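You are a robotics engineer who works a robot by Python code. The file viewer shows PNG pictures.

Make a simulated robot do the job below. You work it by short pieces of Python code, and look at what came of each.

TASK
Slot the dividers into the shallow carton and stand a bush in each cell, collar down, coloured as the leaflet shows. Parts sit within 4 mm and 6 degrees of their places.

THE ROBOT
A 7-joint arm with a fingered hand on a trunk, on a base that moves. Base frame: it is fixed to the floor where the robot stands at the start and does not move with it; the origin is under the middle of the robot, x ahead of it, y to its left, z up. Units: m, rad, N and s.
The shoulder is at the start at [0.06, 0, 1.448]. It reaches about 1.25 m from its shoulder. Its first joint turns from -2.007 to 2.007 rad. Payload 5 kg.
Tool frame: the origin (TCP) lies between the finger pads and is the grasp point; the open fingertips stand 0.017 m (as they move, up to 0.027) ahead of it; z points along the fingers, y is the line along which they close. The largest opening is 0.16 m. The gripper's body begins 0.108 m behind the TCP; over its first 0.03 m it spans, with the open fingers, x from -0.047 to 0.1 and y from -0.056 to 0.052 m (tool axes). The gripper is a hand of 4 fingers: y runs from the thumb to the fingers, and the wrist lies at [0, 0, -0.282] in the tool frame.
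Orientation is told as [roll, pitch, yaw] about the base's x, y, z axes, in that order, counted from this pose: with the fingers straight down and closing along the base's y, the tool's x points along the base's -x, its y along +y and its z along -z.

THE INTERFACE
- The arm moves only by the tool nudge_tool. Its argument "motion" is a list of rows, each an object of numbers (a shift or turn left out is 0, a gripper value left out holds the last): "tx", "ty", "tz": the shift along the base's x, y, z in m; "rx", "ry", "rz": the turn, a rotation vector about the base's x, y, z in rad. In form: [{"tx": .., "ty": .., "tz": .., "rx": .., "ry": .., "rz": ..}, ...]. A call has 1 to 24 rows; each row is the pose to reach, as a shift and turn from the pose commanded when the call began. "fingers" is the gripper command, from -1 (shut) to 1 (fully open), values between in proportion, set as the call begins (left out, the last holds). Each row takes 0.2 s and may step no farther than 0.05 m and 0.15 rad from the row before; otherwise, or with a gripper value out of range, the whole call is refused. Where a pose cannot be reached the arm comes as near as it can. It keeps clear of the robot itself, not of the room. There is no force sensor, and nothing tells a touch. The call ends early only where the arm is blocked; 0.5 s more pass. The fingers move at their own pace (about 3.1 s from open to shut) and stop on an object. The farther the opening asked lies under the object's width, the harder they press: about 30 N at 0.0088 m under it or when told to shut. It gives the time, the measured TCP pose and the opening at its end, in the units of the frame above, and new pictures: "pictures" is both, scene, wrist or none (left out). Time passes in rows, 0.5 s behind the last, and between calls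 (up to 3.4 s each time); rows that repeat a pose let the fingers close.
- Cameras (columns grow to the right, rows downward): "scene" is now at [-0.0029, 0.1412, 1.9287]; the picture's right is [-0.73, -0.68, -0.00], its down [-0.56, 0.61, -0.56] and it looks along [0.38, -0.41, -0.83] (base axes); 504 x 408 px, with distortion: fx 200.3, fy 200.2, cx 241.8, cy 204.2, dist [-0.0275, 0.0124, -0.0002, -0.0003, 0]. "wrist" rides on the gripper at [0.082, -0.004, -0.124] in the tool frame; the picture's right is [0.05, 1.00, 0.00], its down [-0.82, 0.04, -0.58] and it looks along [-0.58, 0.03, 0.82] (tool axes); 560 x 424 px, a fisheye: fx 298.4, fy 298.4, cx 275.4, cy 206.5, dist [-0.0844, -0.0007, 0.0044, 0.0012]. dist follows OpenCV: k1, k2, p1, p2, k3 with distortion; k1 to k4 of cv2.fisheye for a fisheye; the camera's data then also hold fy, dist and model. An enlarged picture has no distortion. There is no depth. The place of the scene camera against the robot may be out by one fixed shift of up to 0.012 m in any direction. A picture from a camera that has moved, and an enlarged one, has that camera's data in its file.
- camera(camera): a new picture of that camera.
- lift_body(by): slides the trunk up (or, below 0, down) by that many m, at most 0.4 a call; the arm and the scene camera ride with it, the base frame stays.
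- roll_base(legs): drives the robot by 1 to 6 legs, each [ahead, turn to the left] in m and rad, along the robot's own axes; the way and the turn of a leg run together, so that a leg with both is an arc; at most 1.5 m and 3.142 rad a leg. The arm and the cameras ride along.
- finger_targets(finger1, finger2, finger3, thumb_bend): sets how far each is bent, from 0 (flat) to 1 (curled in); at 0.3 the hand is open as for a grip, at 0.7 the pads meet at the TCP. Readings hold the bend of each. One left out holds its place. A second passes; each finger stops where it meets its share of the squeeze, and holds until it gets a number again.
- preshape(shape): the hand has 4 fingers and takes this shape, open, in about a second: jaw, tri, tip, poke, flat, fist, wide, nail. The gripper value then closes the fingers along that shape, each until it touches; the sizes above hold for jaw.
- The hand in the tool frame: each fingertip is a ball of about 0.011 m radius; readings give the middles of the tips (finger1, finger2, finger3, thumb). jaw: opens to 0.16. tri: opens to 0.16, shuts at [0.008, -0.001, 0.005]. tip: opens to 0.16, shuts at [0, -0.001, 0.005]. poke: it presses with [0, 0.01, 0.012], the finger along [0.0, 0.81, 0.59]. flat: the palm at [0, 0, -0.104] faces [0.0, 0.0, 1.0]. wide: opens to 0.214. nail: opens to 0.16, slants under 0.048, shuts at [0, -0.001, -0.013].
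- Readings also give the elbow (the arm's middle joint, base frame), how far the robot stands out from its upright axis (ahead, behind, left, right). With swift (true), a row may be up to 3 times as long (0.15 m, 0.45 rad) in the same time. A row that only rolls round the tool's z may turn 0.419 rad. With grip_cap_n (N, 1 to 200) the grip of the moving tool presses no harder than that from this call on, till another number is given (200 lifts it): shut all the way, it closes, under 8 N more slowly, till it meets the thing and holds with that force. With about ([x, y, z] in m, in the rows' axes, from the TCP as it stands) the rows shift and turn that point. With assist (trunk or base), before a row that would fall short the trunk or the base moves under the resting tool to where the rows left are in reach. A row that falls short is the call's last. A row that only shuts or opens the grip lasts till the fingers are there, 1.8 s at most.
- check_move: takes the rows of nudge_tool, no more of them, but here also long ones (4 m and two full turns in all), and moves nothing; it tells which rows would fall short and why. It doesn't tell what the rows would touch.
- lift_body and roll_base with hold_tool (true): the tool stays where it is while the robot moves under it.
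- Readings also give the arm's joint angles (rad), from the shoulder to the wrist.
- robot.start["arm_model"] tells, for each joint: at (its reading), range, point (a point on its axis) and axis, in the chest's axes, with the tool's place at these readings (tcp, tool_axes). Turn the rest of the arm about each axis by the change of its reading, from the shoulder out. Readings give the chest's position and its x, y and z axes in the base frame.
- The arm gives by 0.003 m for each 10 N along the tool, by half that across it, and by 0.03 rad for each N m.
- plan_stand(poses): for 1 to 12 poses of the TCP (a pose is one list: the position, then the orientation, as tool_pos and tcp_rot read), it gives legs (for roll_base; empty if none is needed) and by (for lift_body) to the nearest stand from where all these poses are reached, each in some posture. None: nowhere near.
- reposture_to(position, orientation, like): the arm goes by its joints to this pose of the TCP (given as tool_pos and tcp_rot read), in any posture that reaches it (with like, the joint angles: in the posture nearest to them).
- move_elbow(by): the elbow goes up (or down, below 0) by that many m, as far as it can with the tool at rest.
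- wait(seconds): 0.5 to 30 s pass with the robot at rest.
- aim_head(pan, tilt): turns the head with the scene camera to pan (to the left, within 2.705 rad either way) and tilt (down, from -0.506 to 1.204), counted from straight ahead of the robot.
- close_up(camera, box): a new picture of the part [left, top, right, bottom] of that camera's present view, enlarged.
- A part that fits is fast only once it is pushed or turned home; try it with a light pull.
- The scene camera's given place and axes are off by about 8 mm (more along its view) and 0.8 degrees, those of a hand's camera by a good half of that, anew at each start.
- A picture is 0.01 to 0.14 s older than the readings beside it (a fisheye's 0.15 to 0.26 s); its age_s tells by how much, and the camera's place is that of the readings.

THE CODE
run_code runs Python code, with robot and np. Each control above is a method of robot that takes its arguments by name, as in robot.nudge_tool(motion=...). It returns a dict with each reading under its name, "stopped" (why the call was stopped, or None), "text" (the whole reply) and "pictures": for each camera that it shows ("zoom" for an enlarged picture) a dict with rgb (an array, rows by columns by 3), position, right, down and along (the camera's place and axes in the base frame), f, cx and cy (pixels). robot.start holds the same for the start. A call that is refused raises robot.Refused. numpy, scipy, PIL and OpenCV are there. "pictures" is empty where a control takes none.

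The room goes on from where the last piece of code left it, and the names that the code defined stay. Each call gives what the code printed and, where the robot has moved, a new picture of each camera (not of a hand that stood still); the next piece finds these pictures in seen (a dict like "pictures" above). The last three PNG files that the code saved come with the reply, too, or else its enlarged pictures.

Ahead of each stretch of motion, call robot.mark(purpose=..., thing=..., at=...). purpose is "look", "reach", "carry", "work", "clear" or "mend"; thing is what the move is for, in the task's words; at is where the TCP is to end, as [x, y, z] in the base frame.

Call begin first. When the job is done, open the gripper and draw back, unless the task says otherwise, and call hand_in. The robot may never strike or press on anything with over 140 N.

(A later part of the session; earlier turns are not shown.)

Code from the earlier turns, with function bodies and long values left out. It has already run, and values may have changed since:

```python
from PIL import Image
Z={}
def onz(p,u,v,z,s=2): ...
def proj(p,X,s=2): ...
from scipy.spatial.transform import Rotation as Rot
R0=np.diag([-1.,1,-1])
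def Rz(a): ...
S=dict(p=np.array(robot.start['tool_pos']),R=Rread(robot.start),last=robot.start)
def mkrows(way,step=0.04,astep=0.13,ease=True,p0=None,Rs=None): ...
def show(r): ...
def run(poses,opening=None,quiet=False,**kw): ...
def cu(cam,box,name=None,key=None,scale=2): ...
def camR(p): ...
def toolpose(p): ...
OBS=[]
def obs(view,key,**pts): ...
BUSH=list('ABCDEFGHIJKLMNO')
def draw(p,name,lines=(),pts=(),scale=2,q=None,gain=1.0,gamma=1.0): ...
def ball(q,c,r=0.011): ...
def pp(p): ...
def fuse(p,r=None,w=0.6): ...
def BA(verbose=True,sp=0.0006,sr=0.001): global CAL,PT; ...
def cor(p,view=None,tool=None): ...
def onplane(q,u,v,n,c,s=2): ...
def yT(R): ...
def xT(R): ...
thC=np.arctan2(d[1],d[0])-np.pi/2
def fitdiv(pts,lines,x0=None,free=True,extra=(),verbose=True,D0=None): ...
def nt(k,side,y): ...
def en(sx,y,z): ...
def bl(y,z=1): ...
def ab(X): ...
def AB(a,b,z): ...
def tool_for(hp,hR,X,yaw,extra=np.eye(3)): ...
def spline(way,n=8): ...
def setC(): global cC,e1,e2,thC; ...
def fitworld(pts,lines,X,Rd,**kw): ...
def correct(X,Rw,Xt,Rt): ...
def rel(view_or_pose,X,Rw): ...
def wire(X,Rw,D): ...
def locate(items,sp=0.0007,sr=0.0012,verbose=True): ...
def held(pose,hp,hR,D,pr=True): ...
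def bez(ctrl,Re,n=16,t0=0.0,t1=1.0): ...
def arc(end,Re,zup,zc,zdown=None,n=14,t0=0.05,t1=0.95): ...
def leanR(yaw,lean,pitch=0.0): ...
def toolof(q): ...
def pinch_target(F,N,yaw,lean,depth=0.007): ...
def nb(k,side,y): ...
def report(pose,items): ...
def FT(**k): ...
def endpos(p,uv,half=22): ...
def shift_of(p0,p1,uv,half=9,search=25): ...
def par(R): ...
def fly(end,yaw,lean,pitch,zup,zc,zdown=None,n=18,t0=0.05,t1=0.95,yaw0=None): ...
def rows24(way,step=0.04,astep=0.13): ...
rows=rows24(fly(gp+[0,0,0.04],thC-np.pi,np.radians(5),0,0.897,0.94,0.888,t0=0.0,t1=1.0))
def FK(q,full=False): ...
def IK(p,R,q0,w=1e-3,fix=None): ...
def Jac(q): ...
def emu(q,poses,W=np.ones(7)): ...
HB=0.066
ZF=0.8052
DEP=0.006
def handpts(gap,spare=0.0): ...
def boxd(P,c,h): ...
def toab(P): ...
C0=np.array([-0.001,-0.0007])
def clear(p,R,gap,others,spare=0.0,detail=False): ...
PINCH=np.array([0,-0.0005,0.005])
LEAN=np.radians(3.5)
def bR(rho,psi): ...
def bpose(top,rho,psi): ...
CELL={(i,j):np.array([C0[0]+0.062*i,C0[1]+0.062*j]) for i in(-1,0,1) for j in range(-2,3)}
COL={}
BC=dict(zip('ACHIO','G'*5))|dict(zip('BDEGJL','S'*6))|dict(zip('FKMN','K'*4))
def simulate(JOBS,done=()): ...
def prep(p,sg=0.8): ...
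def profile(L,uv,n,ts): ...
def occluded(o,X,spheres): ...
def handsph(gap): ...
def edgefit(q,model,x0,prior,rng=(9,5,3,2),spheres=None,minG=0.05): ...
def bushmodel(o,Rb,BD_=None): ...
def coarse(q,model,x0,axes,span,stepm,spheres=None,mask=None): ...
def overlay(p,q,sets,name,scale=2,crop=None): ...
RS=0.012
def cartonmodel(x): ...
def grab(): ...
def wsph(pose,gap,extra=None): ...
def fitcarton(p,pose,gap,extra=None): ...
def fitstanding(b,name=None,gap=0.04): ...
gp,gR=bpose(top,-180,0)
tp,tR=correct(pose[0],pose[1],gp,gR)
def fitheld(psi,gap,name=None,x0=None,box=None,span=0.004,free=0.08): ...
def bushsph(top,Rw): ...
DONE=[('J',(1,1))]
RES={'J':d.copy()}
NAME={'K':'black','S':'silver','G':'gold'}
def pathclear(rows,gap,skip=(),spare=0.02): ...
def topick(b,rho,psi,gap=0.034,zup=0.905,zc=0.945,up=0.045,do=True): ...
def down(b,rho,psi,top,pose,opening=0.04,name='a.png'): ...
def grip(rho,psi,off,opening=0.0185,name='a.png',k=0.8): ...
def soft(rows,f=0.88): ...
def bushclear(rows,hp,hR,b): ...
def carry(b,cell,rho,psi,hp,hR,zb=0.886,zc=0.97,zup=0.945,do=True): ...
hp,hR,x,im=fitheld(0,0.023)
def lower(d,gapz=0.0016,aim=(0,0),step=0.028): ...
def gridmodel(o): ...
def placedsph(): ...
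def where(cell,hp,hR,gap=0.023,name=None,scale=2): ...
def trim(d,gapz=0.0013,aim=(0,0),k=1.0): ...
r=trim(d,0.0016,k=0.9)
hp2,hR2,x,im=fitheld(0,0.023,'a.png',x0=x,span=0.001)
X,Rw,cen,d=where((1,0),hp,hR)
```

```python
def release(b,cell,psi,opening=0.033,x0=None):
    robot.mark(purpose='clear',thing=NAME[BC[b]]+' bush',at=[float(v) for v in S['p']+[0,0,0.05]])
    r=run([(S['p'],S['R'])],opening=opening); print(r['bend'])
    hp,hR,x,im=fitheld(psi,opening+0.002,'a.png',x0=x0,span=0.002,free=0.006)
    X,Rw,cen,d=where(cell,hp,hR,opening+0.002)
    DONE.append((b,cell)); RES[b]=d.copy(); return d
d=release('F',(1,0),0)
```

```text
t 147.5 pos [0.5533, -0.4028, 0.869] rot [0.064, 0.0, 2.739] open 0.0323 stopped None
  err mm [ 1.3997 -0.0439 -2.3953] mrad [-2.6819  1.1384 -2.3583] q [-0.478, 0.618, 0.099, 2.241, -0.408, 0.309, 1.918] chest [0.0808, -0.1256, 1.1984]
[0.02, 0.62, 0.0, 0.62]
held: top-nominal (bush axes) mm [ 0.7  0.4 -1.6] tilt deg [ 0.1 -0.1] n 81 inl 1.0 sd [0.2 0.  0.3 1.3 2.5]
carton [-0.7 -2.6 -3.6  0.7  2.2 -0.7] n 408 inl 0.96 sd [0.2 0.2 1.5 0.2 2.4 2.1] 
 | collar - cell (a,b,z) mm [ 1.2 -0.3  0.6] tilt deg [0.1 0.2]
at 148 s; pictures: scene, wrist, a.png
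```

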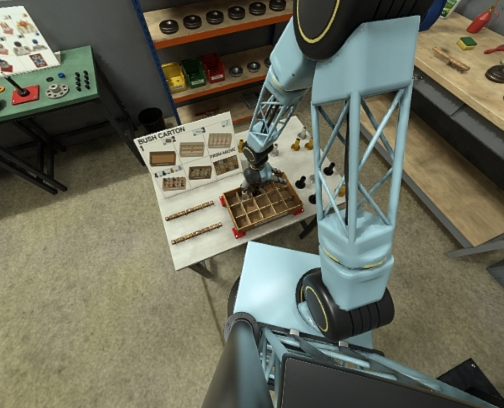

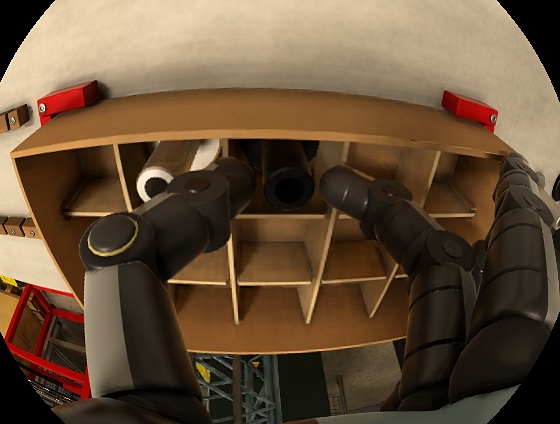

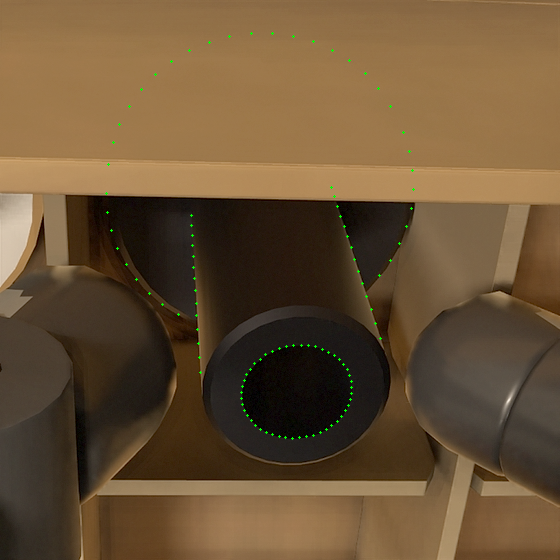

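```python
def pickclear(b,rho,psi,gone):
    p,R=bpose(PT[b],rho,psi); oth=[ab(PT[k]) for k in BUSH if k not in gone and k!=b]
    m={}
    for gap,sp in ((0.04,0.0),(0.023,0.1),(0.023,0.2),(0.023,0.28)):
        dd=clear(p-[0,0,0.001],R,gap,oth,sp,True)
        for k in dd: m[k]=min(m.get(k,1),dd[k])
    k=min(m,key=m.get); return m[k],k
JOBS=[('E',(0,1),-180,-180,0),('D',(1,-2),-225,-225,28),('H',(1,-1),-180,-180,0),('B',(0,-1),-180,-180,0),('C',(0,0),-160,-160,0),('K',(1,2),-135,-135,28),('A',(0,2),-90,-90,25),('I',(0,-2),-90,-90,0),('L',(-1,2),-45,-45,28),('G',(-1,-1),0,0,0),('O',(-1,1),0,0,0),('N',(-1,0),0,0,0),('M',(-1,-2),45,45,28)]
gone=['J','F']
for b,cell,r1,r2,ps in JOBS:
    print(b,cell,r2,' '.join('%d:%.0f%s'%(r2+dr,*(lambda t:(t[0]*1000,t[1][0]))(pickclear(b,r2+dr,ps,gone))) for dr in (-60,-45,-30,-20,-10,0,10,20,30,45,60)))
    gone.append(b)
print()
# room at the cells, against yaw
for n,(b,cell,r1,r2,ps) in enumerate(JOBS):
    oth=[np.r_[CELL[c],ZF+HB] for k,c in DONE]+[np.r_[CELL[j[1]],ZF+HB] for j in JOBS[:n]]+[ab(PT[j[0]]) for j in JOBS[n+1:]]
    s=''
    for dr in (-30,-20,-10,-5,0,5,10,20,30):
        p,R=bpose(AB(*CELL[cell],ZF+HB-0.001),r2+dr,ps); dd=clear(p,R,0.033,oth,0.03,True); dd.pop('div'); k=min(dd,key=dd.get); s+=' %d:%.0f%s'%(r2+dr,dd[k]*1000,k[0])
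    print(b,cell,s)
```

```text
E (0, 1) -180 -240:6w -225:17w -210:16l -200:14l -190:2b -180:-7b -170:3b -160:4b -150:-6b -135:8b -120:5b
D (1, -2) -225 -285:45w -270:32w -255:39b -245:41b -235:46b -225:30b -215:15b -205:7b -195:7b -180:-1b -165:-11b
H (1, -1) -180 -240:16b -225:-1b -210:-2b -200:6b -190:2b -180:-3b -170:-1b -160:8b -150:19b -135:-0b -120:-9b
B (0, -1) -180 -240:47b -225:37b -210:25b -200:10b -190:-4b -180:-17b -170:-8b -160:4b -150:-12b -135:-8b -120:14b
C (0, 0) -160 -220:6b -205:17b -190:6b -180:11b -170:27b -160:44b -150:61b -140:77b -130:92b -115:113b -100:111b
K (1, 2) -135 -195:21b -180:23b -165:30b -155:37b -145:43b -135:50b -125:46b -115:46b -105:49b -90:47b -75:31b
A (0, 2) -90 -150:5l -135:14l -120:13l -110:12l -100:11l -90:11l -80:12l -70:14l -60:15g -45:-7g -30:-30g
I (0, -2) -90 -150:94b -135:73b -120:51b -110:35b -100:18b -90:1b -80:-9b -70:-2b -60:5b -45:-9b -30:11b
L (-1, 2) -45 -105:56b -90:56b -75:54b -65:53b -55:40b -45:26b -35:12b -25:2b -15:-2b 0:6b 15:-10b
G (-1, -1) 0 -60:233w -45:229w -30:232w -20:228l -10:223l 0:209w 10:191w 20:178w 30:170w 45:169w 60:168w
O (-1, 1) 0 -60:55b -45:36b -30:11b -20:5b -10:13b 0:11b 10:5b 20:14b 30:31b 45:57b 60:81b
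N (-1, 0) 0 -60:-17b -45:-12w -30:-13w -20:-11w -10:-14w 0:-13w 10:-12w 20:-11w 30:-13w 45:7w 60:31w
M (-1, -2) 45 -15:-13w 0:-13d 15:-13d 25:-13d 35:-13d 45:-13d 55:-13w 65:-14w 75:-5w 90:19w 105:28w

E (0, 1)  -210:2w -200:13w -190:31w -185:32w -180:31w -175:32w -170:31w -160:13w -150:2w
D (1, -2)  -255:-12w -245:-10w -235:-7w -230:-5w -225:-3w -220:-5w -215:-6w -205:-9w -195:-11w
H (1, -1)  -210:-2w -200:3w -190:4b -185:4b -180:4b -175:4b -170:4b -160:5w -150:0w
B (0, -1)  -210:1w -200:4w -190:11w -185:15w -180:16w -175:15w -170:11w -160:4w -150:1w
C (0, 0)  -190:4b -180:4b -170:4b -165:6b -160:7b -155:6w -150:2w -140:2w -130:10w
K (1, 2)  -165:-12w -155:-10w -145:-7w -140:-5w -135:-3w -130:-5w -125:-6w -115:-9w -105:-11w
A (0, 2)  -120:-9w -110:-4w -100:-1w -95:2w -90:5b -85:4b -80:3b -70:4b -60:5w
I (0, -2)  -120:0w -110:5w -100:6b -95:6b -90:5b -85:6b -80:6b -70:3w -60:-2w
L (-1, 2)  -75:-12w -65:-10w -55:-7w -50:-5w -45:-3w -40:-5w -35:-6w -25:-9w -15:-11w
G (-1, -1)  -30:-2w -20:3w -10:7b -5:5w 0:1w 5:3w 10:10w 20:5w 30:0w
O (-1, 1)  -30:-2w -20:3w -10:6b -5:6b 0:5b 5:6b 10:6b 20:5w 30:0w
N (-1, 0)  -30:-2w -20:3w -10:4b -5:4b 0:1w 5:3w 10:4b 20:5w 30:0w
M (-1, -2)  15:-12w 25:-10w 35:-7w 40:-5w 45:-3w 50:-5w 55:-6w 65:-9w 75:-11w
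at 148 s; pictures: none, as the robot has not moved
```

```python
from functools import lru_cache
REM=[k for k in BUSH if k not in [d_[0] for d_ in DONE]]
@lru_cache(None)
def pc(b,rho,psi):
    p,R=bpose(PT[b],rho,psi); fixed=1; per={k:1 for k in REM if k!=b}
    for gap,sp in ((0.04,0.0),(0.023,0.1),(0.023,0.2),(0.023,0.28)):
        dd=clear(p-[0,0,0.001],R,gap,[],sp,True); dd['leaf']-=0.003; fixed=min(fixed,min(dd.values()))
        P,Rr=handpts(gap,sp); W=toab(p-[0,0,0.001]+P@(R@R0).T)
        for k in per:
            O=ab(PT[k]); dr=np.linalg.norm(W[:,:2]-O[:2],axis=1)-RS; dz=W[:,2]-O[2]
            per[k]=min(per[k],(np.hypot(np.maximum(dr,0),np.maximum(dz,0))+np.minimum(np.maximum(dr,dz),0)-Rr).min())
    return fixed,per
def plan(ORDER,rho0,p0,rem):
    st={frozenset():(0,[])}; pr,pp=rho0,p0
    for cell,r2,ps in ORDER:
        nx={}; cp=CELL[cell]
        for used,(c,lst) in st.items():
            for b in rem:
                if b in used or BC[b]!=COL[cell]: continue
                bp=ab(PT[b])[:2]
                for r1 in range(max(-225,min(pr,r2)-70),min(90,max(pr,r2)+70)+1,5):
                    f,per=pc(b,r1,ps); m=min([f]+[v for k,v in per.items() if k not in used and k in rem])
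                    t1=(np.linalg.norm(bp-pp)+0.06)/0.04; a1=abs(r1-pr)/7.2; t2=(np.linalg.norm(bp-cp)+0.1)/0.035; a2=abs(r1-r2)/7
                    cc=c+max(t1,a1)+max(t2,a2)+0.5*(a1+a2)+(max(0,0.016-m)*1000)**2*0.15
                    u=used|{b}
                    if u not in nx or cc<nx[u][0]: nx[u]=(cc,lst+[(b,cell,r1,r2,ps,round(m*1000))])
        st=nx; pr,pp=r2,cp
    return min(st.values(),key=lambda t:t[0])
O1=[((0,1),-180,0),((1,-2),-225,28),((1,-1),-180,0),((0,-1),-180,0),((0,0),-160,0),((1,2),-135,28),((0,2),-90,25),((0,-2),-90,0),((-1,2),-45,28),((-1,-1),-10,0),((-1,1),0,0),((-1,0),0,0),((-1,-2),45,28)]
O2=[((0,1),-180,0),((1,-1),-180,0),((0,-1),-180,0),((1,-2),-225,28),((0,0),-160,0),((1,2),-135,28),((0,2),-90,0),((0,-2),-90,0),((-1,2),-45,28),((-1,1),0,0),((-1,0),0,0),((-1,-1),10,0),((-1,-2),45,28)]
O3=[((1,-1),-180,0),((0,1),-180,0),((0,-1),-180,0),((1,-2),-225,28),((0,0),-160,0),((1,2),-135,28),((0,2),-90,0),((0,-2),-90,0),((-1,2),-45,28),((-1,1),0,0),((-1,0),0,0),((-1,-1),10,0),((-1,-2),45,28)]
for O in (O1,O2,O3):
    c,l=plan(O,-180,CELL[(1,0)],REM); print(round(c,1)); print(l)
```

```text
336.7
[('G', (0, 1), -180, -180, 0, 58), ('D', (1, -2), -225, -225, 28, 30), ('I', (1, -1), -180, -180, 0, 17), ('E', (0, -1), -180, -180, 0, 21), ('H', (0, 0), -160, -160, 0, 131), ('M', (1, 2), -125, -135, 28, 15), ('A', (0, 2), -130, -90, 25, 12), ('C', (0, -2), -90, -90, 0, 62), ('B', (-1, 2), -45, -45, 28, 59), ('L', (-1, -1), -10, -10, 0, 21), ('O', (-1, 1), -5, 0, 0, 18), ('K', (-1, 0), 0, 0, 0, 69), ('N', (-1, -2), 60, 45, 28, 14)]
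451.7
[('E', (0, 1), -215, -180, 0, 15), ('O', (1, -1), -180, -180, 0, 64), ('G', (0, -1), -180, -180, 0, 58), ('L', (1, -2), -225, -225, 28, 22), ('I', (0, 0), -160, -160, 0, 27), ('M', (1, 2), -135, -135, 28, 39), ('C', (0, 2), -90, -90, 0, 53), ('H', (0, -2), -90, -90, 0, 96), ('B', (-1, 2), -45, -45, 28, 26), ('A', (-1, 1), -50, 0, 0, -11), ('K', (-1, 0), 0, 0, 0, 69), ('D', (-1, -1), 10, 10, 0, 65), ('N', (-1, -2), 60, 45, 28, 14)]
451.5
[('C', (1, -1), -175, -180, 0, 18), ('B', (0, 1), -180, -180, 0, 18), ('G', (0, -1), -180, -180, 0, 58), ('E', (1, -2), -200, -225, 28, 18), ('O', (0, 0), -160, -160, 0, 67), ('M', (1, 2), -125, -135, 28, 15), ('H', (0, 2), -90, -90, 0, 50), ('I', (0, -2), -90, -90, 0, 101), ('L', (-1, 2), -45, -45, 28, 35), ('A', (-1, 1), -50, 0, 0, -11), ('K', (-1, 0), 0, 0, 0, 69), ('D', (-1, -1), 10, 10, 0, 65), ('N', (-1, -2), 60, 45, 28, 14)]
at 148 s; pictures: none, as the robot has not moved
```

```python
c,l=plan(O1,-180,CELL[(1,0)],REM); JOBS=[j[:5] for j in l]
simulate(JOBS,DONE)
for ps in (20,25,30,35): print(ps,[(r1,round(pickclear('A',r1,ps,['J','F','G','D','I','E','H','M'])[0]*1000)) for r1 in (-135,-120,-105,-90)], {k:round(v*1000,1) for k,v in clear(*bpose(AB(*CELL[(0,2)],ZF+HB),-90,ps),0.033,[np.r_[CELL[c],ZF+HB] for c in ((1,2),(1,1),(0,1))],0.03,True).items()})
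```

```text
G (0, 1) -180 -180 0 | bush 59 (bush 58) q3 0.2 q4 1.2 q5 -0.3 q6 0.9 q7max 1.9 | wall 34 (bush 33) q3 0.1 q4 1.2 q5 -0.5 q6 0.2 q7max 2.1
D (1, -2) -225 -225 28 | bush 54 (bush 41) q3 -0.4 q4 1.9 q5 -0.4 q6 0.1 q7max 2.6 | wall -1 (wall -1) q3 -0.7 q4 1.9 q5 -0.3 q6 -0.3 q7max 2.7
I (1, -1) -180 -180 0 | bush 18 (bush 23) q3 0.4 q4 1.4 q5 -0.6 q6 0.8 q7max 2.7 | bush 6 (wall 5) q3 0.3 q4 1.4 q5 -0.7 q6 0.4 q7max 2.1
E (0, -1) -180 -180 0 | leaf 24 (leaf 28) q3 0.4 q4 1.8 q5 -0.6 q6 0.7 q7max 2.1 | wall 22 (wall 5) q3 0.3 q4 1.8 q5 -0.8 q6 0.3 q7max 2.2
H (0, 0) -160 -160 0 | bush 132 (bush 132) q3 0.5 q4 1.5 q5 -0.7 q6 0.8 q7max 2.1 | bush 9 (bush 9) q3 0.3 q4 1.5 q5 -1.0 q6 0.3 q7max 2.1
M (1, 2) -125 -135 28 | bush 34 (bush 26) q3 1.0 q4 2.2 q5 -0.8 q6 0.5 q7max 2.0 | wall -1 (wall -1) q3 0.4 q4 2.2 q5 -0.4 q6 -0.3 q7max 1.2
A (0, 2) -130 -90 25 | leaf 15 (leaf 15) q3 0.8 q4 1.6 q5 -0.6 q6 0.5 q7max 1.2 | bush 7 (wall -5) q3 0.8 q4 1.6 q5 -0.9 q6 0.2 q7max 0.9
C (0, -2) -90 -90 0 | bush 63 (bush 62) q3 0.8 q4 1.2 q5 -0.9 q6 1.0 q7max 0.7 | bush 8 (wall 5) q3 0.7 q4 1.2 q5 -1.2 q6 0.4 q7max 0.8
B (-1, 2) -45 -45 28 | gus 60 (gus 59) q3 1.1 q4 0.8 q5 -0.7 q6 1.6 q7max -0.8 | wall -1 (wall -1) q3 1.0 q4 0.8 q5 -0.8 q6 0.7 q7max -0.8
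L (-1, -1) -10 -10 0 | wall 21 (wall 32) q3 1.1 q4 2.0 q5 -1.3 q6 1.0 q7max -1.1 | wall 10 (bush 4) q3 1.1 q4 2.0 q5 -1.5 q6 0.8 q7max -1.1
O (-1, 1) -5 0 0 | bush 19 (bush 19) q3 1.1 q4 2.1 q5 -1.3 q6 1.0 q7max -1.4 | bush 8 (wall 5) q3 1.1 q4 2.1 q5 -1.5 q6 0.7 q7max -1.4
K (-1, 0) 0 0 0 | bush 69 (bush 72) q3 1.1 q4 1.8 q5 -1.2 q6 1.1 q7max -1.5 | wall 6 (wall -6) q3 1.1 q4 1.8 q5 -1.5 q6 0.7 q7max -1.5
N (-1, -2) 60 45 28 | wall 24 (wall 17) q3 1.0 q4 2.3 q5 -1.5 q6 1.4 q7max -1.9 | wall -1 (wall -1) q3 1.1 q4 2.3 q5 -1.3 q6 1.3 q7max -1.9
20 [(-135, 8), (-120, 9), (-105, 2), (-90, -2)] {'wall': np.float64(8.2), 'div': np.float64(3.8), 'leaf': np.float64(98.9), 'gus': np.float64(166.4), 'bush': np.float64(5.6)}
25 [(-135, 6), (-120, 13), (-105, 11), (-90, 11)] {'wall': np.float64(6.4), 'div': np.float64(3.8), 'leaf': np.float64(97.1), 'gus': np.float64(166.2), 'bush': np.float64(5.4)}
30 [(-135, 5), (-120, 20), (-105, 23), (-90, 25)] {'wall': np.float64(3.5), 'div': np.float64(3.9), 'leaf': np.float64(95.2), 'gus': np.float64(166.0), 'bush': np.float64(5.0)}
35 [(-135, 1), (-120, 16), (-105, 32), (-90, 38)] {'wall': np.float64(-0.5), 'div': np.float64(3.9), 'leaf': np.float64(93.4), 'gus': np.float64(165.9), 'bush': np.float64(4.7)}
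at 148 s; pictures: none, as the robot has not moved
```

```python
def topick(b,rho,psi,gap=0.034,zup=0.905,zc=0.945,up=0.045,do=True):
    gp,gR=bpose(PT[b],rho,psi); yaw=thC+np.radians(rho)
    rows=soft(rows24(fly(gp+[0,0,up],yaw,LEAN*np.cos(np.radians(psi)),np.radians(psi),zup,zc,None),0.04,0.125))
    Q=emu(S['last']['joint angles'],rows); print(len(rows),'rows; clear',{k:float(v) for k,v in pathclear(rows,gap).items()},'q end',np.round(Q[-1],2),'max|q7|',np.abs(Q[:,6]).max().round(2),'min q4',Q[:,3].min().round(2))
    if not do: return rows
    robot.mark(purpose='reach',thing=NAME[BC[b]]+' bush',at=[float(v) for v in gp])
    r=run(rows); S['yaw']=yaw; return r
def down(b,rho,psi,top,pose,opening=0.04,name='a.png',xo=0.0):
    gp,gR=bpose(top,rho,psi); tp,tR=correct(pose[0],pose[1],gp+[0,0,0.001]-Rz(thC+np.radians(rho))@R0@np.array([xo,0,0]),gR)
    r=run(soft(mkrows([(tp,tR)],0.025),0.85),opening)
    hp,hR,x,im=fitheld(psi,opening,name,free=0.004,span=0.005)
    Rb=(bR(0,psi)@R0).T@(Rz(thC)@R0); off=Rb.T@(hp-(PINCH-Rb[:,2]*DEP))-[xo,0,0]; return off
r=topick('G',-180,0)
top,pose,info,im=fitstanding('G','a.png',0.034)
```

```text
15 rows; clear {'wall': 20.0, 'div': 27.4, 'leaf': 126.8, 'gus': 167.7, 'bush': 9.3} q end [-0.03  1.03  0.25  1.16 -0.33  0.96  1.31] max|q7| 1.89 min q4 1.16
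t 151.0 pos [0.6667, -0.8307, 0.9089] rot [0.064, 0.0, 2.739] open 0.0335 stopped None
  err mm [-2.2182 -1.1205 -2.2704] mrad [-2.6819  1.1384 -2.3583] q [-0.017, 1.04, 0.262, 1.161, -0.347, 0.96, 1.318] chest [0.0808, -0.1256, 1.1984]
G seen minus stored mm [-4.6 -6.   0.2] n 4 inl 1.0
at 151 s; pictures: scene, wrist, a.png
```

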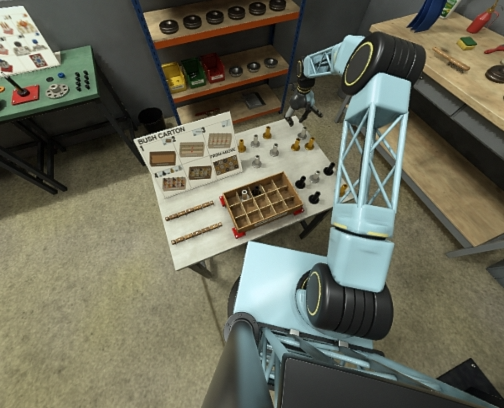

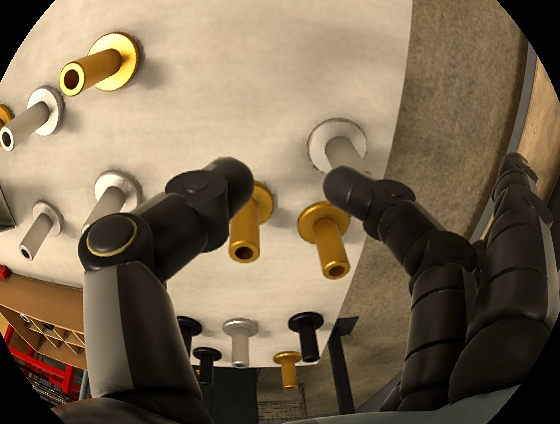

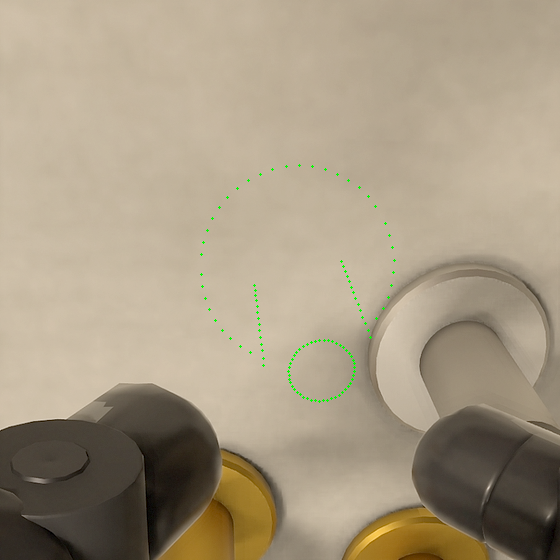

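```python
pr=grab(); pose=fuse(pr); q=cor(pr,tool=pose)
g=onz(q,338,146,0.8082,1); print('G collar',g,ab(g),'stored',PT['G'],ab(PT['G']))
sets=[]
for k in REM:
    m=bushmodel(q['position'],R0); X,_,w=m(np.r_[PT[k][:2],0.8673,0,0]); sets.append((q,X[w>0],'lime'))
overlay(pr,q,sets,'a.png',3)
print(list(Z.keys())); print([o for o in OBS if o[0]=='G' or 'G' in o[:3]][:10])
print({k:(v['position'].round(2).tolist()) for k,v in Z.items()})
```

```text
G collar [ 0.6268 -0.8709  0.8082] [ 0.312  -0.4054  0.8082] stored [ 0.669  -0.8294  0.8671] [ 0.3347 -0.3507  0.8671]
['top', 'l2', 'bush', 'w1', 'w2', 'rack', 'cart', 'l1', 'w3', 'h', 'rib', 'cl', 'base', 's2c', 's2r', 's2b', 'wB1', 'wB2', 'wB', 'wB3', 'wB4', 'wB5', 'tipF', 'tipT', 'wC', 's3h', 'wC1', 'wC2', 'wC3', 'wD1', 'wE1', 'wF1', 'wF2', 'sF', 's4l', 'wG1', 'wG2', 'sG', 'wG3', 'wG4', 'sG2', 'wH4', 'sH2', 'wH3', 'wI4', 'sI2', 'wI3', 'wJ4', 'sJ', 'wJ3', 'wK1', 'wK2', 'sK', 'wL1', 'wM2', 'wM4', 'wM3', 'sM2', 'wM5', 'wN4', 'sN2', 'wN3', 'wO4', 'sO2', 'wO3', 'wP4', 'sP', 'wP3', 'wQ4', 'wQ3', 'wQ5', 'wQ2', 'wR5', 'wR2', 'wR3', 'wS1', 'wS2', 'sS', 'wT1', 'wU2', 'wU4', 'sU', 'wU5', 'wV2', 'wV4', 'sV', 'wW2', 'wW4', 'wX2', 'wX3', 'sX', 'wY2', 'wY3', 'wY4', 'sY', 'sZ', 'wZ', 'w2a', 'w2b', 'w2c', 'w2d', 'w2e', 'w2f', 'w2g', 's2z', 'w3a', 'w3b', 's3z', 'w3c', 'w3d', 'w3e', 'w3f', 'w3g', 'w3h', 'w3i', 's3y', 'w4a', 'w4b', 'w4c', 'w4d', 'w4e', 'w4f', 'w4h', 'w4g', 'w4i', 'w4j', 's4y']
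[('S1', 'bush', 'G', 674, 249), ('W1', 'w1', 'G', 321, 659), ('S2', 's2b', 'G', 478, 141), ('W2', 'wB3', 'G', 453, 757), ('W3', 'wC2', 'G', 774, 730)]
{'top': [-0.0, 0.14, 1.93], 'l2': [-0.0, 0.14, 1.93], 'bush': [-0.0, 0.14, 1.93], 'w1': [0.06, -0.71, 1.19], 'w2': [0.06, -0.71, 1.19], 'rack': [-0.0, 0.14, 1.93], 'cart': [-0.0, 0.14, 1.93], 'l1': [-0.0, 0.14, 1.93], 'w3': [0.06, -0.71, 1.19], 'h': [-0.0, 0.14, 1.93], 'rib': [-0.0, 0.14, 1.93], 'cl': [-0.0, 0.14, 1.93], 'base': [0.06, -0.71, 1.19], 's2c': [0.27, -0.02, 1.92], 's2r': [0.27, -0.02, 1.92], 's2b': [0.27, -0.02, 1.92], 'wB1': [0.4, -0.78, 1.13], 'wB2': [0.4, -0.78, 1.13], 'wB': [0.4, -0.78, 1.13], 'wB3': [0.4, -0.78, 1.13], 'wB4': [0.4, -0.78, 1.13], 'wB5': [0.4, -0.78, 1.13], 'tipF': [0.4, -0.78, 1.13], 'tipT': [0.4, -0.78, 1.13], 'wC': [0.75, -0.79, 1.06], 's3h': [0.27, -0.02, 1.92], 'wC1': [0.75, -0.79, 1.06], 'wC2': [0.75, -0.79, 1.06], 'wC3': [0.75, -0.79, 1.06], 'wD1': [0.75, -0.79, 0.99], 'wE1': [0.75, -0.79, 0.97], 'wF1': [0.75, -0.79, 1.07], 'wF2': [0.75, -0.79, 1.07], 'sF': [0.27, -0.02, 1.91], 's4l': [0.27, -0.02, 1.91], 'wG1': [0.54, -0.3, 1.05], 'wG2': [0.54, -0.3, 1.05], 'sG': [0.27, -0.02, 1.92], 'wG3': [0.54, -0.3, 1.05], 'wG4': [0.54, -0.3, 1.05], 'sG2': [0.27, -0.02, 1.92], 'wH4': [0.54, -0.3, 1.05], 'sH2': [0.27, -0.02, 1.92], 'wH3': [0.54, -0.3, 1.05], 'wI4': [0.54, -0.3, 1.01], 'sI2': [0.27, -0.02, 1.92], 'wI3': [0.54, -0.3, 1.01], 'wJ4': [0.54, -0.3, 0.97], 'sJ': [0.27, -0.02, 1.92], 'wJ3': [0.54, -0.3, 0.97], 'wK1': [0.78, -0.02, 1.01], 'wK2': [0.78, -0.02, 1.01], 'sK': [0.27, -0.02, 1.92], 'wL1': [0.78, -0.03, 0.97], 'wM2': [0.49, -0.28, 1.05], 'wM4': [0.49, -0.28, 1.05], 'wM3': [0.49, -0.28, 1.05], 'sM2': [0.27, -0.02, 1.92], 'wM5': [0.49, -0.28, 1.05], 'wN4': [0.49, -0.28, 1.04], 'sN2':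 [0.27, -0.02, 1.92], 'wN3': [0.49, -0.28, 1.04], 'wO4': [0.49, -0.28, 1.01], 'sO2': [0.27, -0.02, 1.92], 'wO3': [0.49, -0.28, 1.01], 'wP4': [0.49, -0.29, 0.97], 'sP': [0.27, -0.02, 1.92], 'wP3': [0.49, -0.29, 0.97], 'wQ4': [0.49, -0.29, 0.97], 'wQ3': [0.49, -0.29, 1.06], 'wQ5': [0.49, -0.29, 1.06], 'wQ2': [0.49, -0.29, 1.06], 'wR5': [0.49, -0.29, 1.06], 'wR2': [0.49, -0.29, 1.06], 'wR3': [0.49, -0.29, 1.06], 'wS1': [0.59, -0.05, 1.0], 'wS2': [0.59, -0.05, 1.0], 'sS': [0.27, -0.02, 1.92], 'wT1': [0.59, -0.05, 0.97], 'wU2': [0.38, -0.44, 1.05], 'wU4': [0.38, -0.44, 1.05], 'sU': [0.27, -0.02, 1.92], 'wU5': [0.38, -0.44, 1.05], 'wV2': [0.38, -0.45, 1.04], 'wV4': [0.38, -0.45, 1.04], 'sV': [0.27, -0.02, 1.92], 'wW2': [0.38, -0.45, 1.03], 'wW4': [0.38, -0.45, 1.03], 'wX2': [0.38, -0.44, 0.98], 'wX3': [0.38, -0.44, 0.98], 'sX': [0.27, -0.02, 1.92], 'wY2': [0.38, -0.44, 0.97], 'wY3': [0.38, -0.44, 0.97], 'wY4': [0.38, -0.44, 0.97], 'sY': [0.27, -0.02, 1.92], 'sZ': [0.27, -0.02, 1.92], 'wZ': [0.38, -0.44, 1.02], 'w2a': [0.57, -0.09, 1.0], 'w2b': [0.57, -0.09, 1.0], 'w2c': [0.4, -0.39, 1.05], 'w2d': [0.4, -0.39, 1.05], 'w2e': [0.4, -0.39, 1.03], 'w2f': [0.4, -0.39, 0.97], 'w2g': [0.4, -0.39, 0.97], 's2z': [0.27, -0.02, 1.92], 'w3a': [0.56, -0.13, 1.0], 'w3b': [0.56, -0.13, 1.0], 's3z': [0.27, -0.02, 1.92], 'w3c': [0.45, -0.27, 1.05], 'w3d': [0.45, -0.27, 1.05], 'w3e': [0.45, -0.28, 1.04], 'w3f': [0.45, -0.28, 1.04], 'w3g': [0.45, -0.28, 1.03], 'w3h': [0.45, -0.28, 0.97], 'w3i': [0.45, -0.28, 0.97], 's3y': [0.27, -0.02, 1.91], 'w4a': [0.7, -0.2, 1.02], 'w4b': [0.7, -0.2, 1.02], 'w4c': [0.59, -0.36, 1.05], 'w4d': [0.59, -0.36, 1.05], 'w4e': [0.59, -0.36, 1.04], 'w4f': [0.59, -0.36, 1.04], 'w4h': [0.59, -0.36, 1.03], 'w4g': [0.59, -0.36, 1.03], 'w4i': [0.59, -0.36, 0.97], 'w4j': [0.59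, -0.36, 0.97], 's4y': [0.27, -0.02, 1.92]}
at 151 s; pictures: a.png
```

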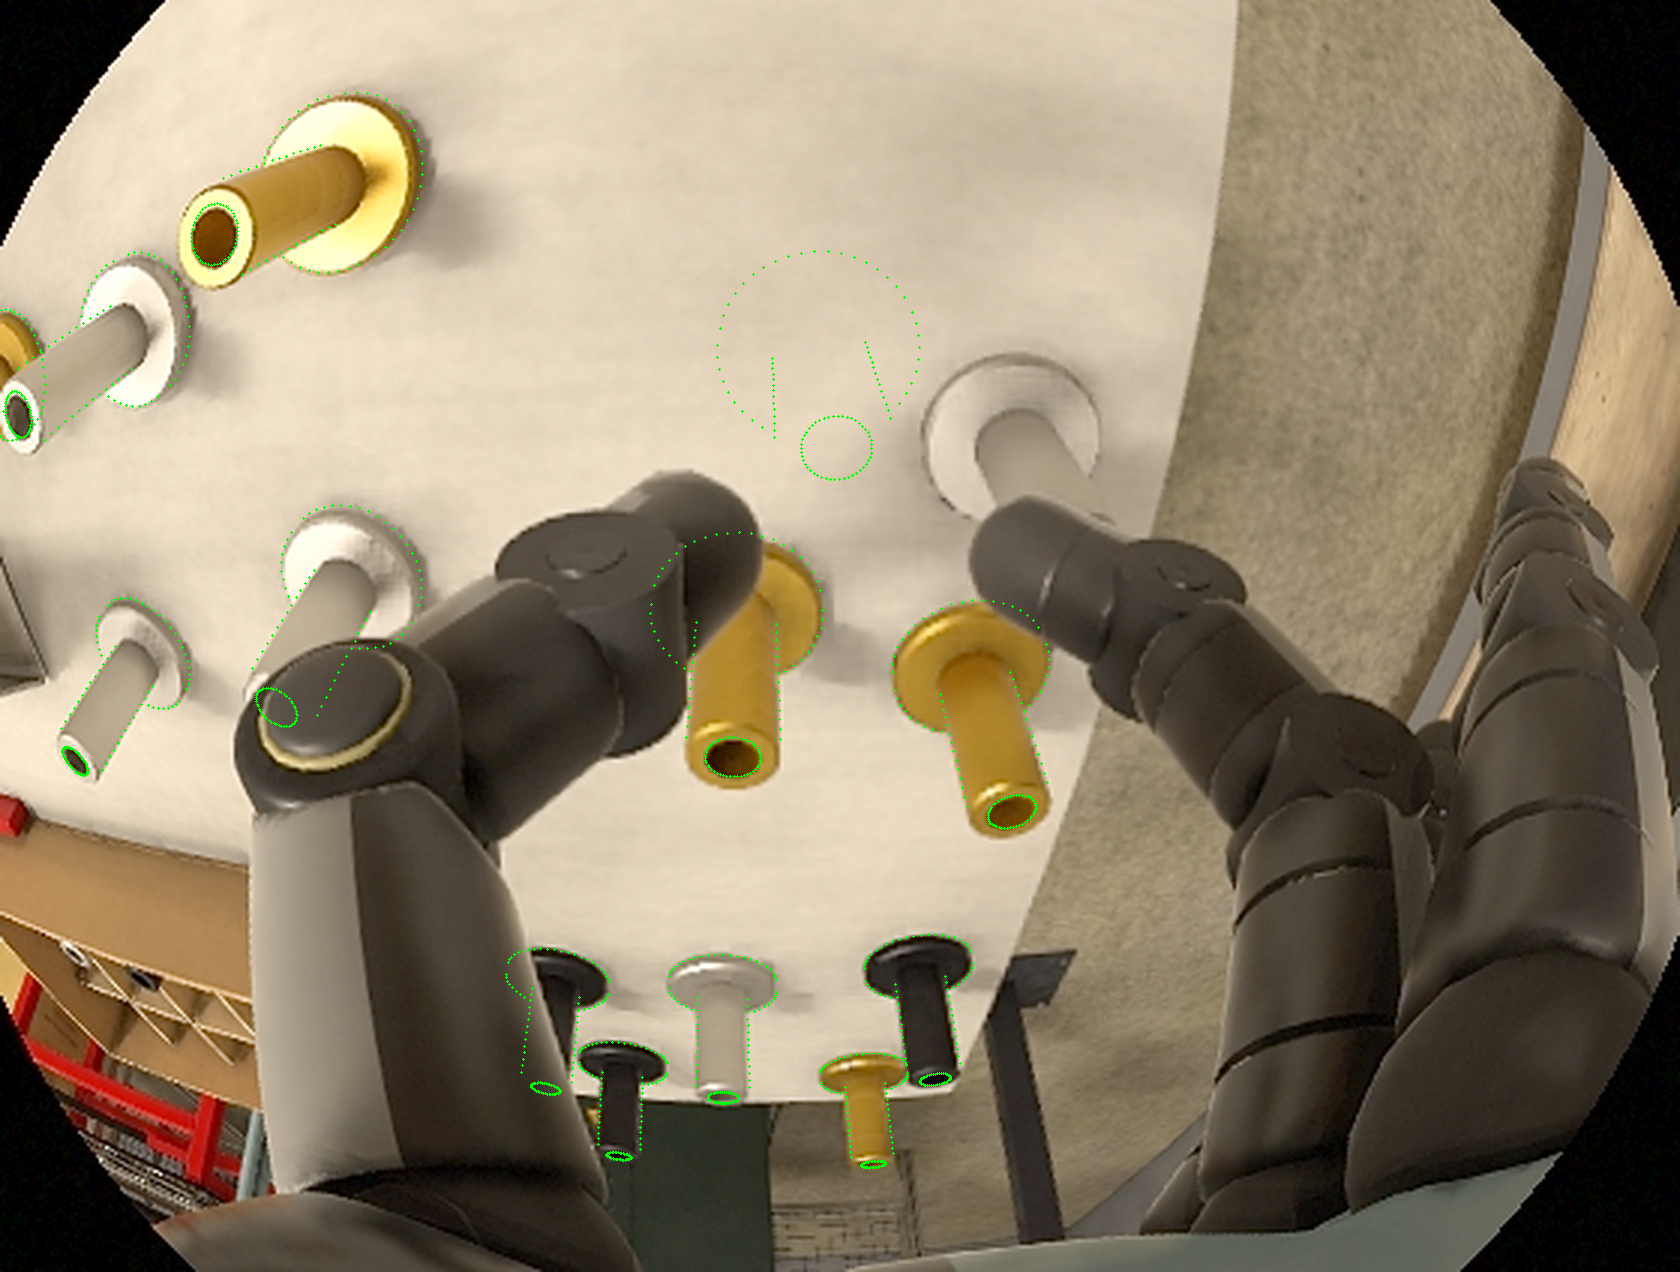

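```python
from PIL import ImageDraw
Gn=np.r_[g[:2],0.84]; Go=np.r_[PT['G'][:2],0.84]; tiles=[]
for k,p in Z.items():
    try: qq=cor(p,view='S4') if p['position'][2]>1.6 else cor(p)
    except Exception as e: continue
    mid=(Gn+Go)/2
    if (mid-qq['position'])@qq['along']<0.05: continue
    uv=proj(qq,np.array([Go,Gn]),1); H,W=p['rgb'].shape[:2]
    if (uv<0).any() or (uv[:,0]>W).any() or (uv[:,1]>H).any(): continue
    c=uv.mean(0); h=max(np.abs(uv[0]-uv[1]).max()*1.8,22)
    im=Image.fromarray(((p['rgb']/255.)**0.7*255).astype('uint8')).crop([int(c[0]-h),int(c[1]-h),int(c[0]+h),int(c[1]+h)]).resize((200,200),Image.LANCZOS); dr=ImageDraw.Draw(im)
    for (u,v),col in zip((uv-c+h)*100/h,('lime','red')): dr.ellipse([u-3,v-3,u+3,v+3],outline=col)
    dr.text((3,3),k,fill='cyan'); tiles.append(im)
print(len(tiles)); n=8; sheet=Image.new('RGB',(200*n,200*((len(tiles)+n-1)//n)))
for i,t in enumerate(tiles): sheet.paste(t,(200*(i%n),200*(i//n)))
sheet.save('a.png')
```

```text
17
at 151 s; pictures: a.png
```

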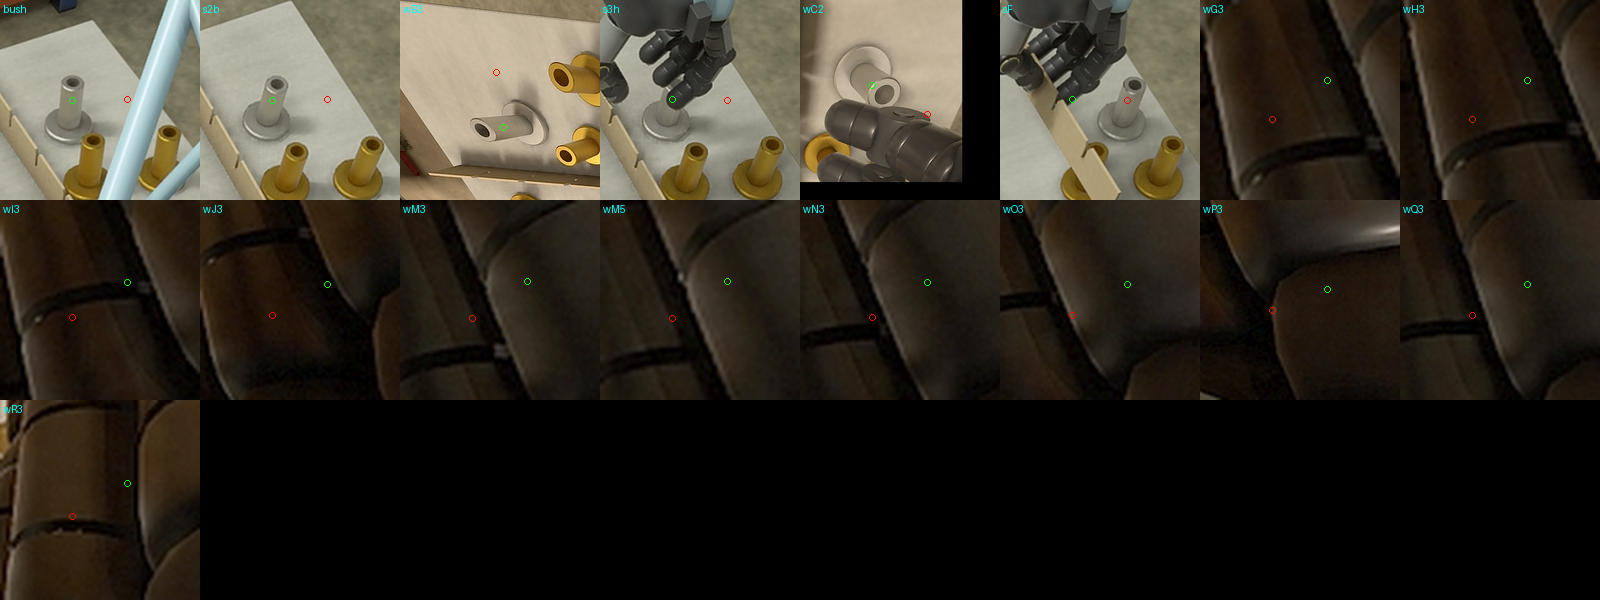

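```python
PT['G']=np.r_[g[:2],0.8673]
top,pose,info,im=fitstanding('G','b.png',0.034)
assert info['inl']>0.85 and info['n']>25
PT['G']=np.r_[top[:2],0.8673]; pc.cache_clear()
print(pickclear('G',-180,0,['J','F']))
gp,gR=bpose(top,-180,0); tp,tR=correct(pose[0],pose[1],gp+[0,0,0.001],gR)
robot.mark(purpose='reach',thing='silver bush',at=[float(v) for v in tp])
rows=soft(mkrows(arc(tp,tR,0,S['p'][2]+0.002,0.898),0.022),0.85); print({k:float(v) for k,v in pathclear(rows,0.04,('G',)).items()})
r=run(rows,0.04)
hp,hR,x,im=fitheld(0,0.04,'a.png',free=0.004,span=0.005)
def offs(hp,psi,xo=0.0):
    Rb=(bR(0,psi)@R0).T@(Rz(thC)@R0); return Rb.T@(hp-(PINCH-Rb[:,2]*DEP))-[xo,0,0]
off=offs(hp,0)
```

```text
G seen minus stored mm [-2.6  0.2 -0.9] n 47 inl 0.81
Traceback (most recent call last):
  File "code104", line 3, in <module>
    assert info['inl']>0.85 and info['n']>25
           ^^^^^^^^^^^^^^^^^^^^^^^^^^^^^^^^^
AssertionError
at 151 s; pictures: b.png
```

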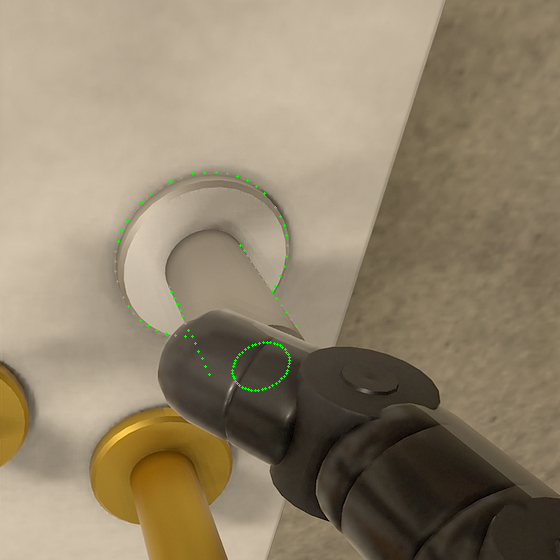

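```python
top[2]=0.8677; PT['G']=np.r_[top[:2],0.8673]; pc.cache_clear()
print(pickclear('G',-180,0,['J','F']))
gp,gR=bpose(top,-180,0); tp,tR=correct(pose[0],pose[1],gp+[0,0,0.001],gR)
robot.mark(purpose='reach',thing='silver bush',at=[float(v) for v in tp])
rows=soft(mkrows(arc(tp,tR,0,S['p'][2]+0.002,0.898),0.022),0.85); print({k:float(v) for k,v in pathclear(rows,0.04).items()})
r=run(rows,0.04)
hp,hR,x,im=fitheld(0,0.04,'a.png',free=0.004,span=0.005)
def offs(hp,psi,xo=0.0):
    Rb=(bR(0,psi)@R0).T@(Rz(thC)@R0); return Rb.T@(hp-(PINCH-Rb[:,2]*DEP))-[xo,0,0]
off=offs(hp,0)
```

```text
(np.float64(0.04162678507170772), 'bush')
{'wall': 268.3, 'div': 280.7, 'leaf': 285.6, 'gus': 312.7, 'bush': 4.5}
t 152.6 pos [0.6242, -0.8715, 0.8683] rot [0.064, 0.0, 2.739] open 0.0407 stopped None
  err mm [-1.5191 -1.5034 -1.8785] mrad [-4.549   2.7613 -3.3838] q [0.038, 1.1, 0.241, 1.133, -0.342, 0.92, 1.248] chest [0.0808, -0.1257, 1.1983]
held: top-nominal (bush axes) mm [-0.8 -0.   1.5] tilt deg [-0.1 -0.1] n 104 inl 0.98 sd [0.2 0.  0.2 1.1 2. ]
at 153 s; pictures: scene, wrist, a.png
```

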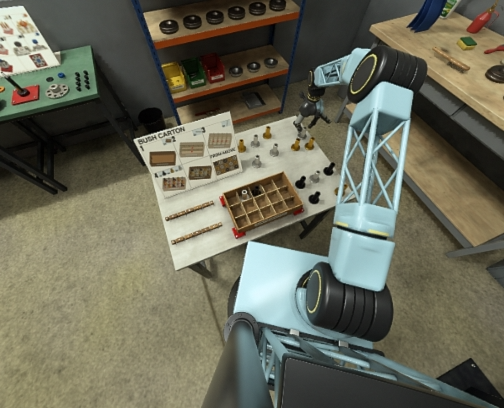

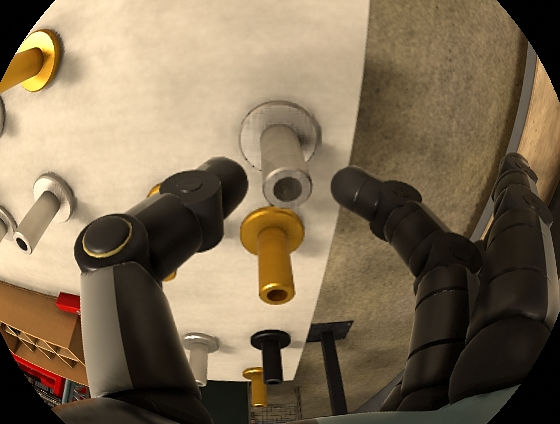

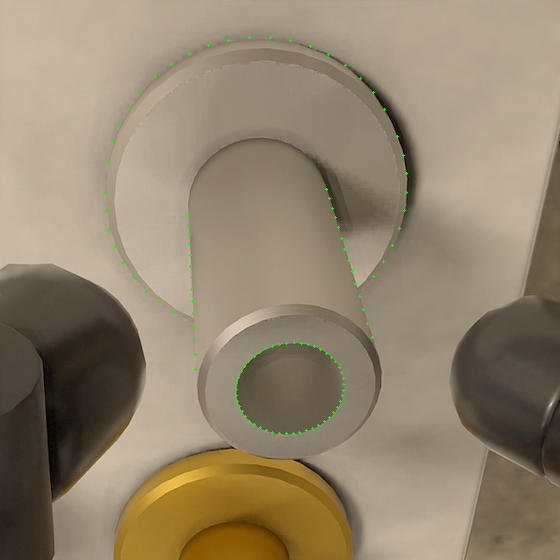

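```python
def grip(rho,psi,off,opening=0.0175,name='a.png',k=0.8):
    sh=Rz(thC+np.radians(rho))@R0@off*k
    r=run([(S['p']+sh,S['R'])]*2,opening=opening,grip_cap_n=20); print(r['bend'],r['fingertips'])
    if r['opening']>0.0225: r=run([(S['p'],S['R'])]); print(r['bend'],r['fingertips'])
    r=FT(finger1=0,finger3=0); print('tips apart',round(r['fingertips'][1][1]-r['fingertips'][3][1],4))
    return fitheld(psi,0.023,name)
hp,hR,x,im=grip(-180,0,off)
```

```text
t 153.5 pos [0.6237, -0.871, 0.8682] rot [0.064, 0.0, 2.739] open 0.0257 stopped None
  err mm [-1.4516 -1.2757 -0.7696] mrad [-4.549   2.7613 -3.3838] q [0.038, 1.098, 0.241, 1.138, -0.342, 0.916, 1.248] chest [0.0808, -0.1257, 1.1983]
[0.05, 0.65, 0.04, 0.63] [[0.0297, 0.1194, -0.01], [-0.0003, 0.0207, 0.0043], [-0.0298, 0.1219, -0.0132], [-0.0002, -0.0231, 0.0029]]
t 154.2 pos [0.6254, -0.871, 0.8673] rot [0.064, 0.0, 2.739] open 0.0239 stopped None
  err mm [ 0.2484 -1.2757 -1.6696] mrad [-4.549   2.7613 -3.3838] q [0.038, 1.098, 0.241, 1.136, -0.342, 0.916, 1.248] chest [0.0808, -0.1258, 1.1983]
[0.13, 0.66, 0.13, 0.64] [[0.0302, 0.1105, -0.0048], [-0.0004, 0.0191, 0.0039], [-0.0294, 0.112, -0.005], [0.0004, -0.0225, 0.0031]]
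t 155.1 tips [[0.0302, 0.1258, -0.0156], [-0.0004, 0.0191, 0.0039], [-0.0293, 0.1265, -0.0154], [0.0004, -0.0225, 0.0031]] [0.0, 0.66, 0.0, 0.64] None
tips apart 0.0416
held: top-nominal (bush axes) mm [-0.4  0.6  0.1] tilt deg [-0.1 -0.4] n 95 inl 0.96 sd [0.2 0.  0.3 1.2 2.2]
at 155 s; pictures: scene, wrist, a.png
```

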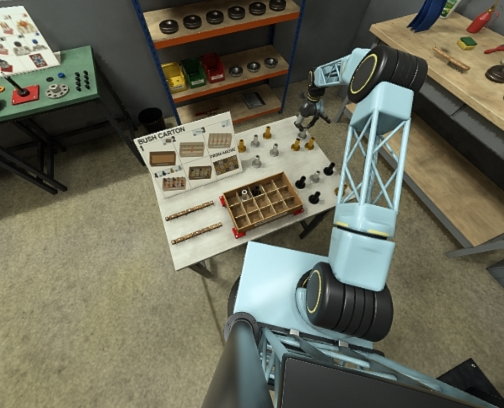

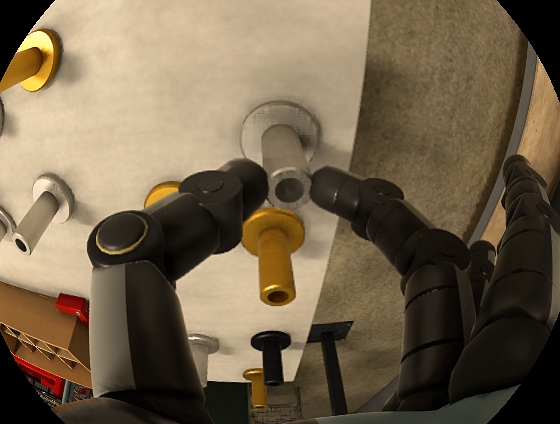

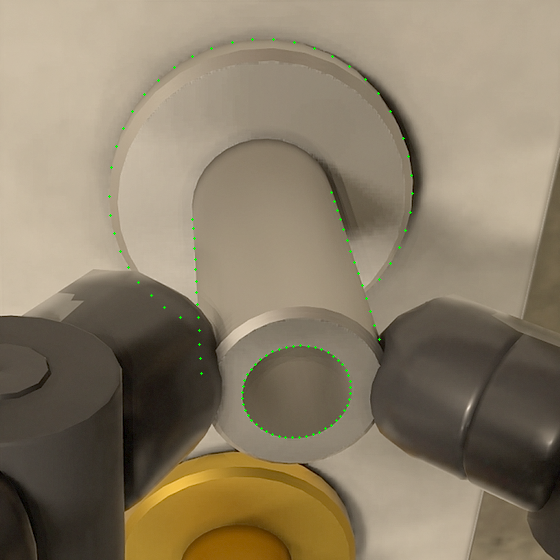

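```python
def grip(rho,psi,off,opening=0.0175,name='a.png',k=0.8):
    sh=Rz(thC+np.radians(rho))@R0@off*k
    r=run([(S['p']+sh,S['R'])]*4,opening=opening,grip_cap_n=20); print(r['bend'])
    r=FT(finger1=0,finger3=0); gap=r['fingertips'][1][1]-r['fingertips'][3][1]; print('tips apart',round(gap,4))
    return fitheld(psi,0.023,name)
def bushclear(rows,hp,hR,b):
    """least gap of the carried collar to other bushes and to the walls"""
    dn=[x[0] for x in DONE]; oth=np.array([ab(PT[k]) for k in BUSH if k not in dn and k!=b]+[np.r_[CELL[c],ZF+HB] for k,c in DONE]); m1=m2=1
    for (p0,Ra),(p1,Rb) in zip([(S['p'],S['R'])]+rows[:-1],rows):
        for t in (0.25,0.5,0.75,1):
            p=p0+(p1-p0)*t; Rt=(Ra if t<0.5 else Rb)@R0; c=ab(p+Rt@(hp+hR[:,2]*HB))
            dr=np.linalg.norm(oth[:,:2]-c[:2],axis=1)-0.038; dz=c[2]-oth[:,2]; m1=min(m1,np.maximum(dr,dz).min())
            u=np.abs(c[:2]-C0[:2]); dr=max(np.linalg.norm(np.maximum(u-[0.0953,0.1573],0)),([0.0915,0.1535]-u).min())-0.026; m2=min(m2,max(dr,c[2]-0.8773))
    return float(round(m1*1000,1)),float(round(m2*1000,1))
def carry(b,cell,rho,psi,hp,hR,zb=0.857,zc=0.985,zup=0.945,zdown=0.958,do=True):
    inw=np.array([-cell[0]*0.004,-(abs(cell[1])==2)*np.sign(cell[1])*0.004])
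    R=bR(rho,psi); yaw=thC+np.radians(rho); p=AB(*(CELL[cell]+inw),zb)-R@R0@(hp+hR[:,2]*HB)
    rows=soft(rows24(fly(p,yaw,LEAN*np.cos(np.radians(psi)),np.radians(psi),zup,zc,zdown),0.035,0.12),0.92)
    Q=emu(S['last']['joint angles'],rows); hc=pathclear(rows,0.023,(b,)); bc=bushclear(rows,hp,hR,b)
    print(len(rows),'rows; hand',{k:float(v) for k,v in hc.items()},'collar',bc,'q end',np.round(Q[-1],2),'max|q7|',np.abs(Q[:,6]).max().round(2))
    if not do: return rows
    assert min(hc.values())>8 and min(bc)>6 and np.abs(Q[:,6]).max()<2.9
    robot.mark(purpose='carry',thing=NAME[BC[b]]+' bush',at=[float(v) for v in p-[0,0,zb-ZF]])
    r=run(rows+(rows[-1:] if len(rows)!=24 else [])); S['yaw']=yaw; print(r['bend'])
    return r
r=carry('G',(0,1),-180,0,hp,hR)
hp,hR,x,im=fitheld(0,0.023,'a.png')
X,Rw,cen,d=where((0,1),hp,hR)
```

```text
22 rows; hand {'wall': 67.9, 'div': 56.0, 'leaf': 167.2, 'gus': 213.3, 'bush': 55.8} collar (20.3, 29.1) q end [-0.53  0.45  0.19  2.39 -0.44  0.35  2.09] max|q7| 2.09
t 160.0 pos [0.5207, -0.3209, 0.9209] rot [0.064, 0.0, 2.739] open 0.1373 stopped None
  err mm [-0.6522 -1.8823 -1.2253] mrad [-2.6819  1.1384 -2.3583] q [-0.546, 0.456, 0.178, 2.389, -0.433, 0.34, 2.087] chest [0.0808, -0.1257, 1.1979]
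[0.0, 0.66, 0.0, 0.64]
held: top-nominal (bush axes) mm [-0.1  0.5  0.2] tilt deg [-0.6 -0.3] n 96 inl 1.0 sd [0.2 0.  0.3 1.  2. ]
carton [-1.1 -3.8 -6.2  1.   4.2 -6.9] n 494 inl 0.98 sd [0.1 0.2 1.3 0.2 2.2 2.6] 
 | collar - cell (a,b,z) mm [-0.2  0.8 48.9] tilt deg [0.7 1. ]
at 160 s; pictures: scene, wrist, a.png
```

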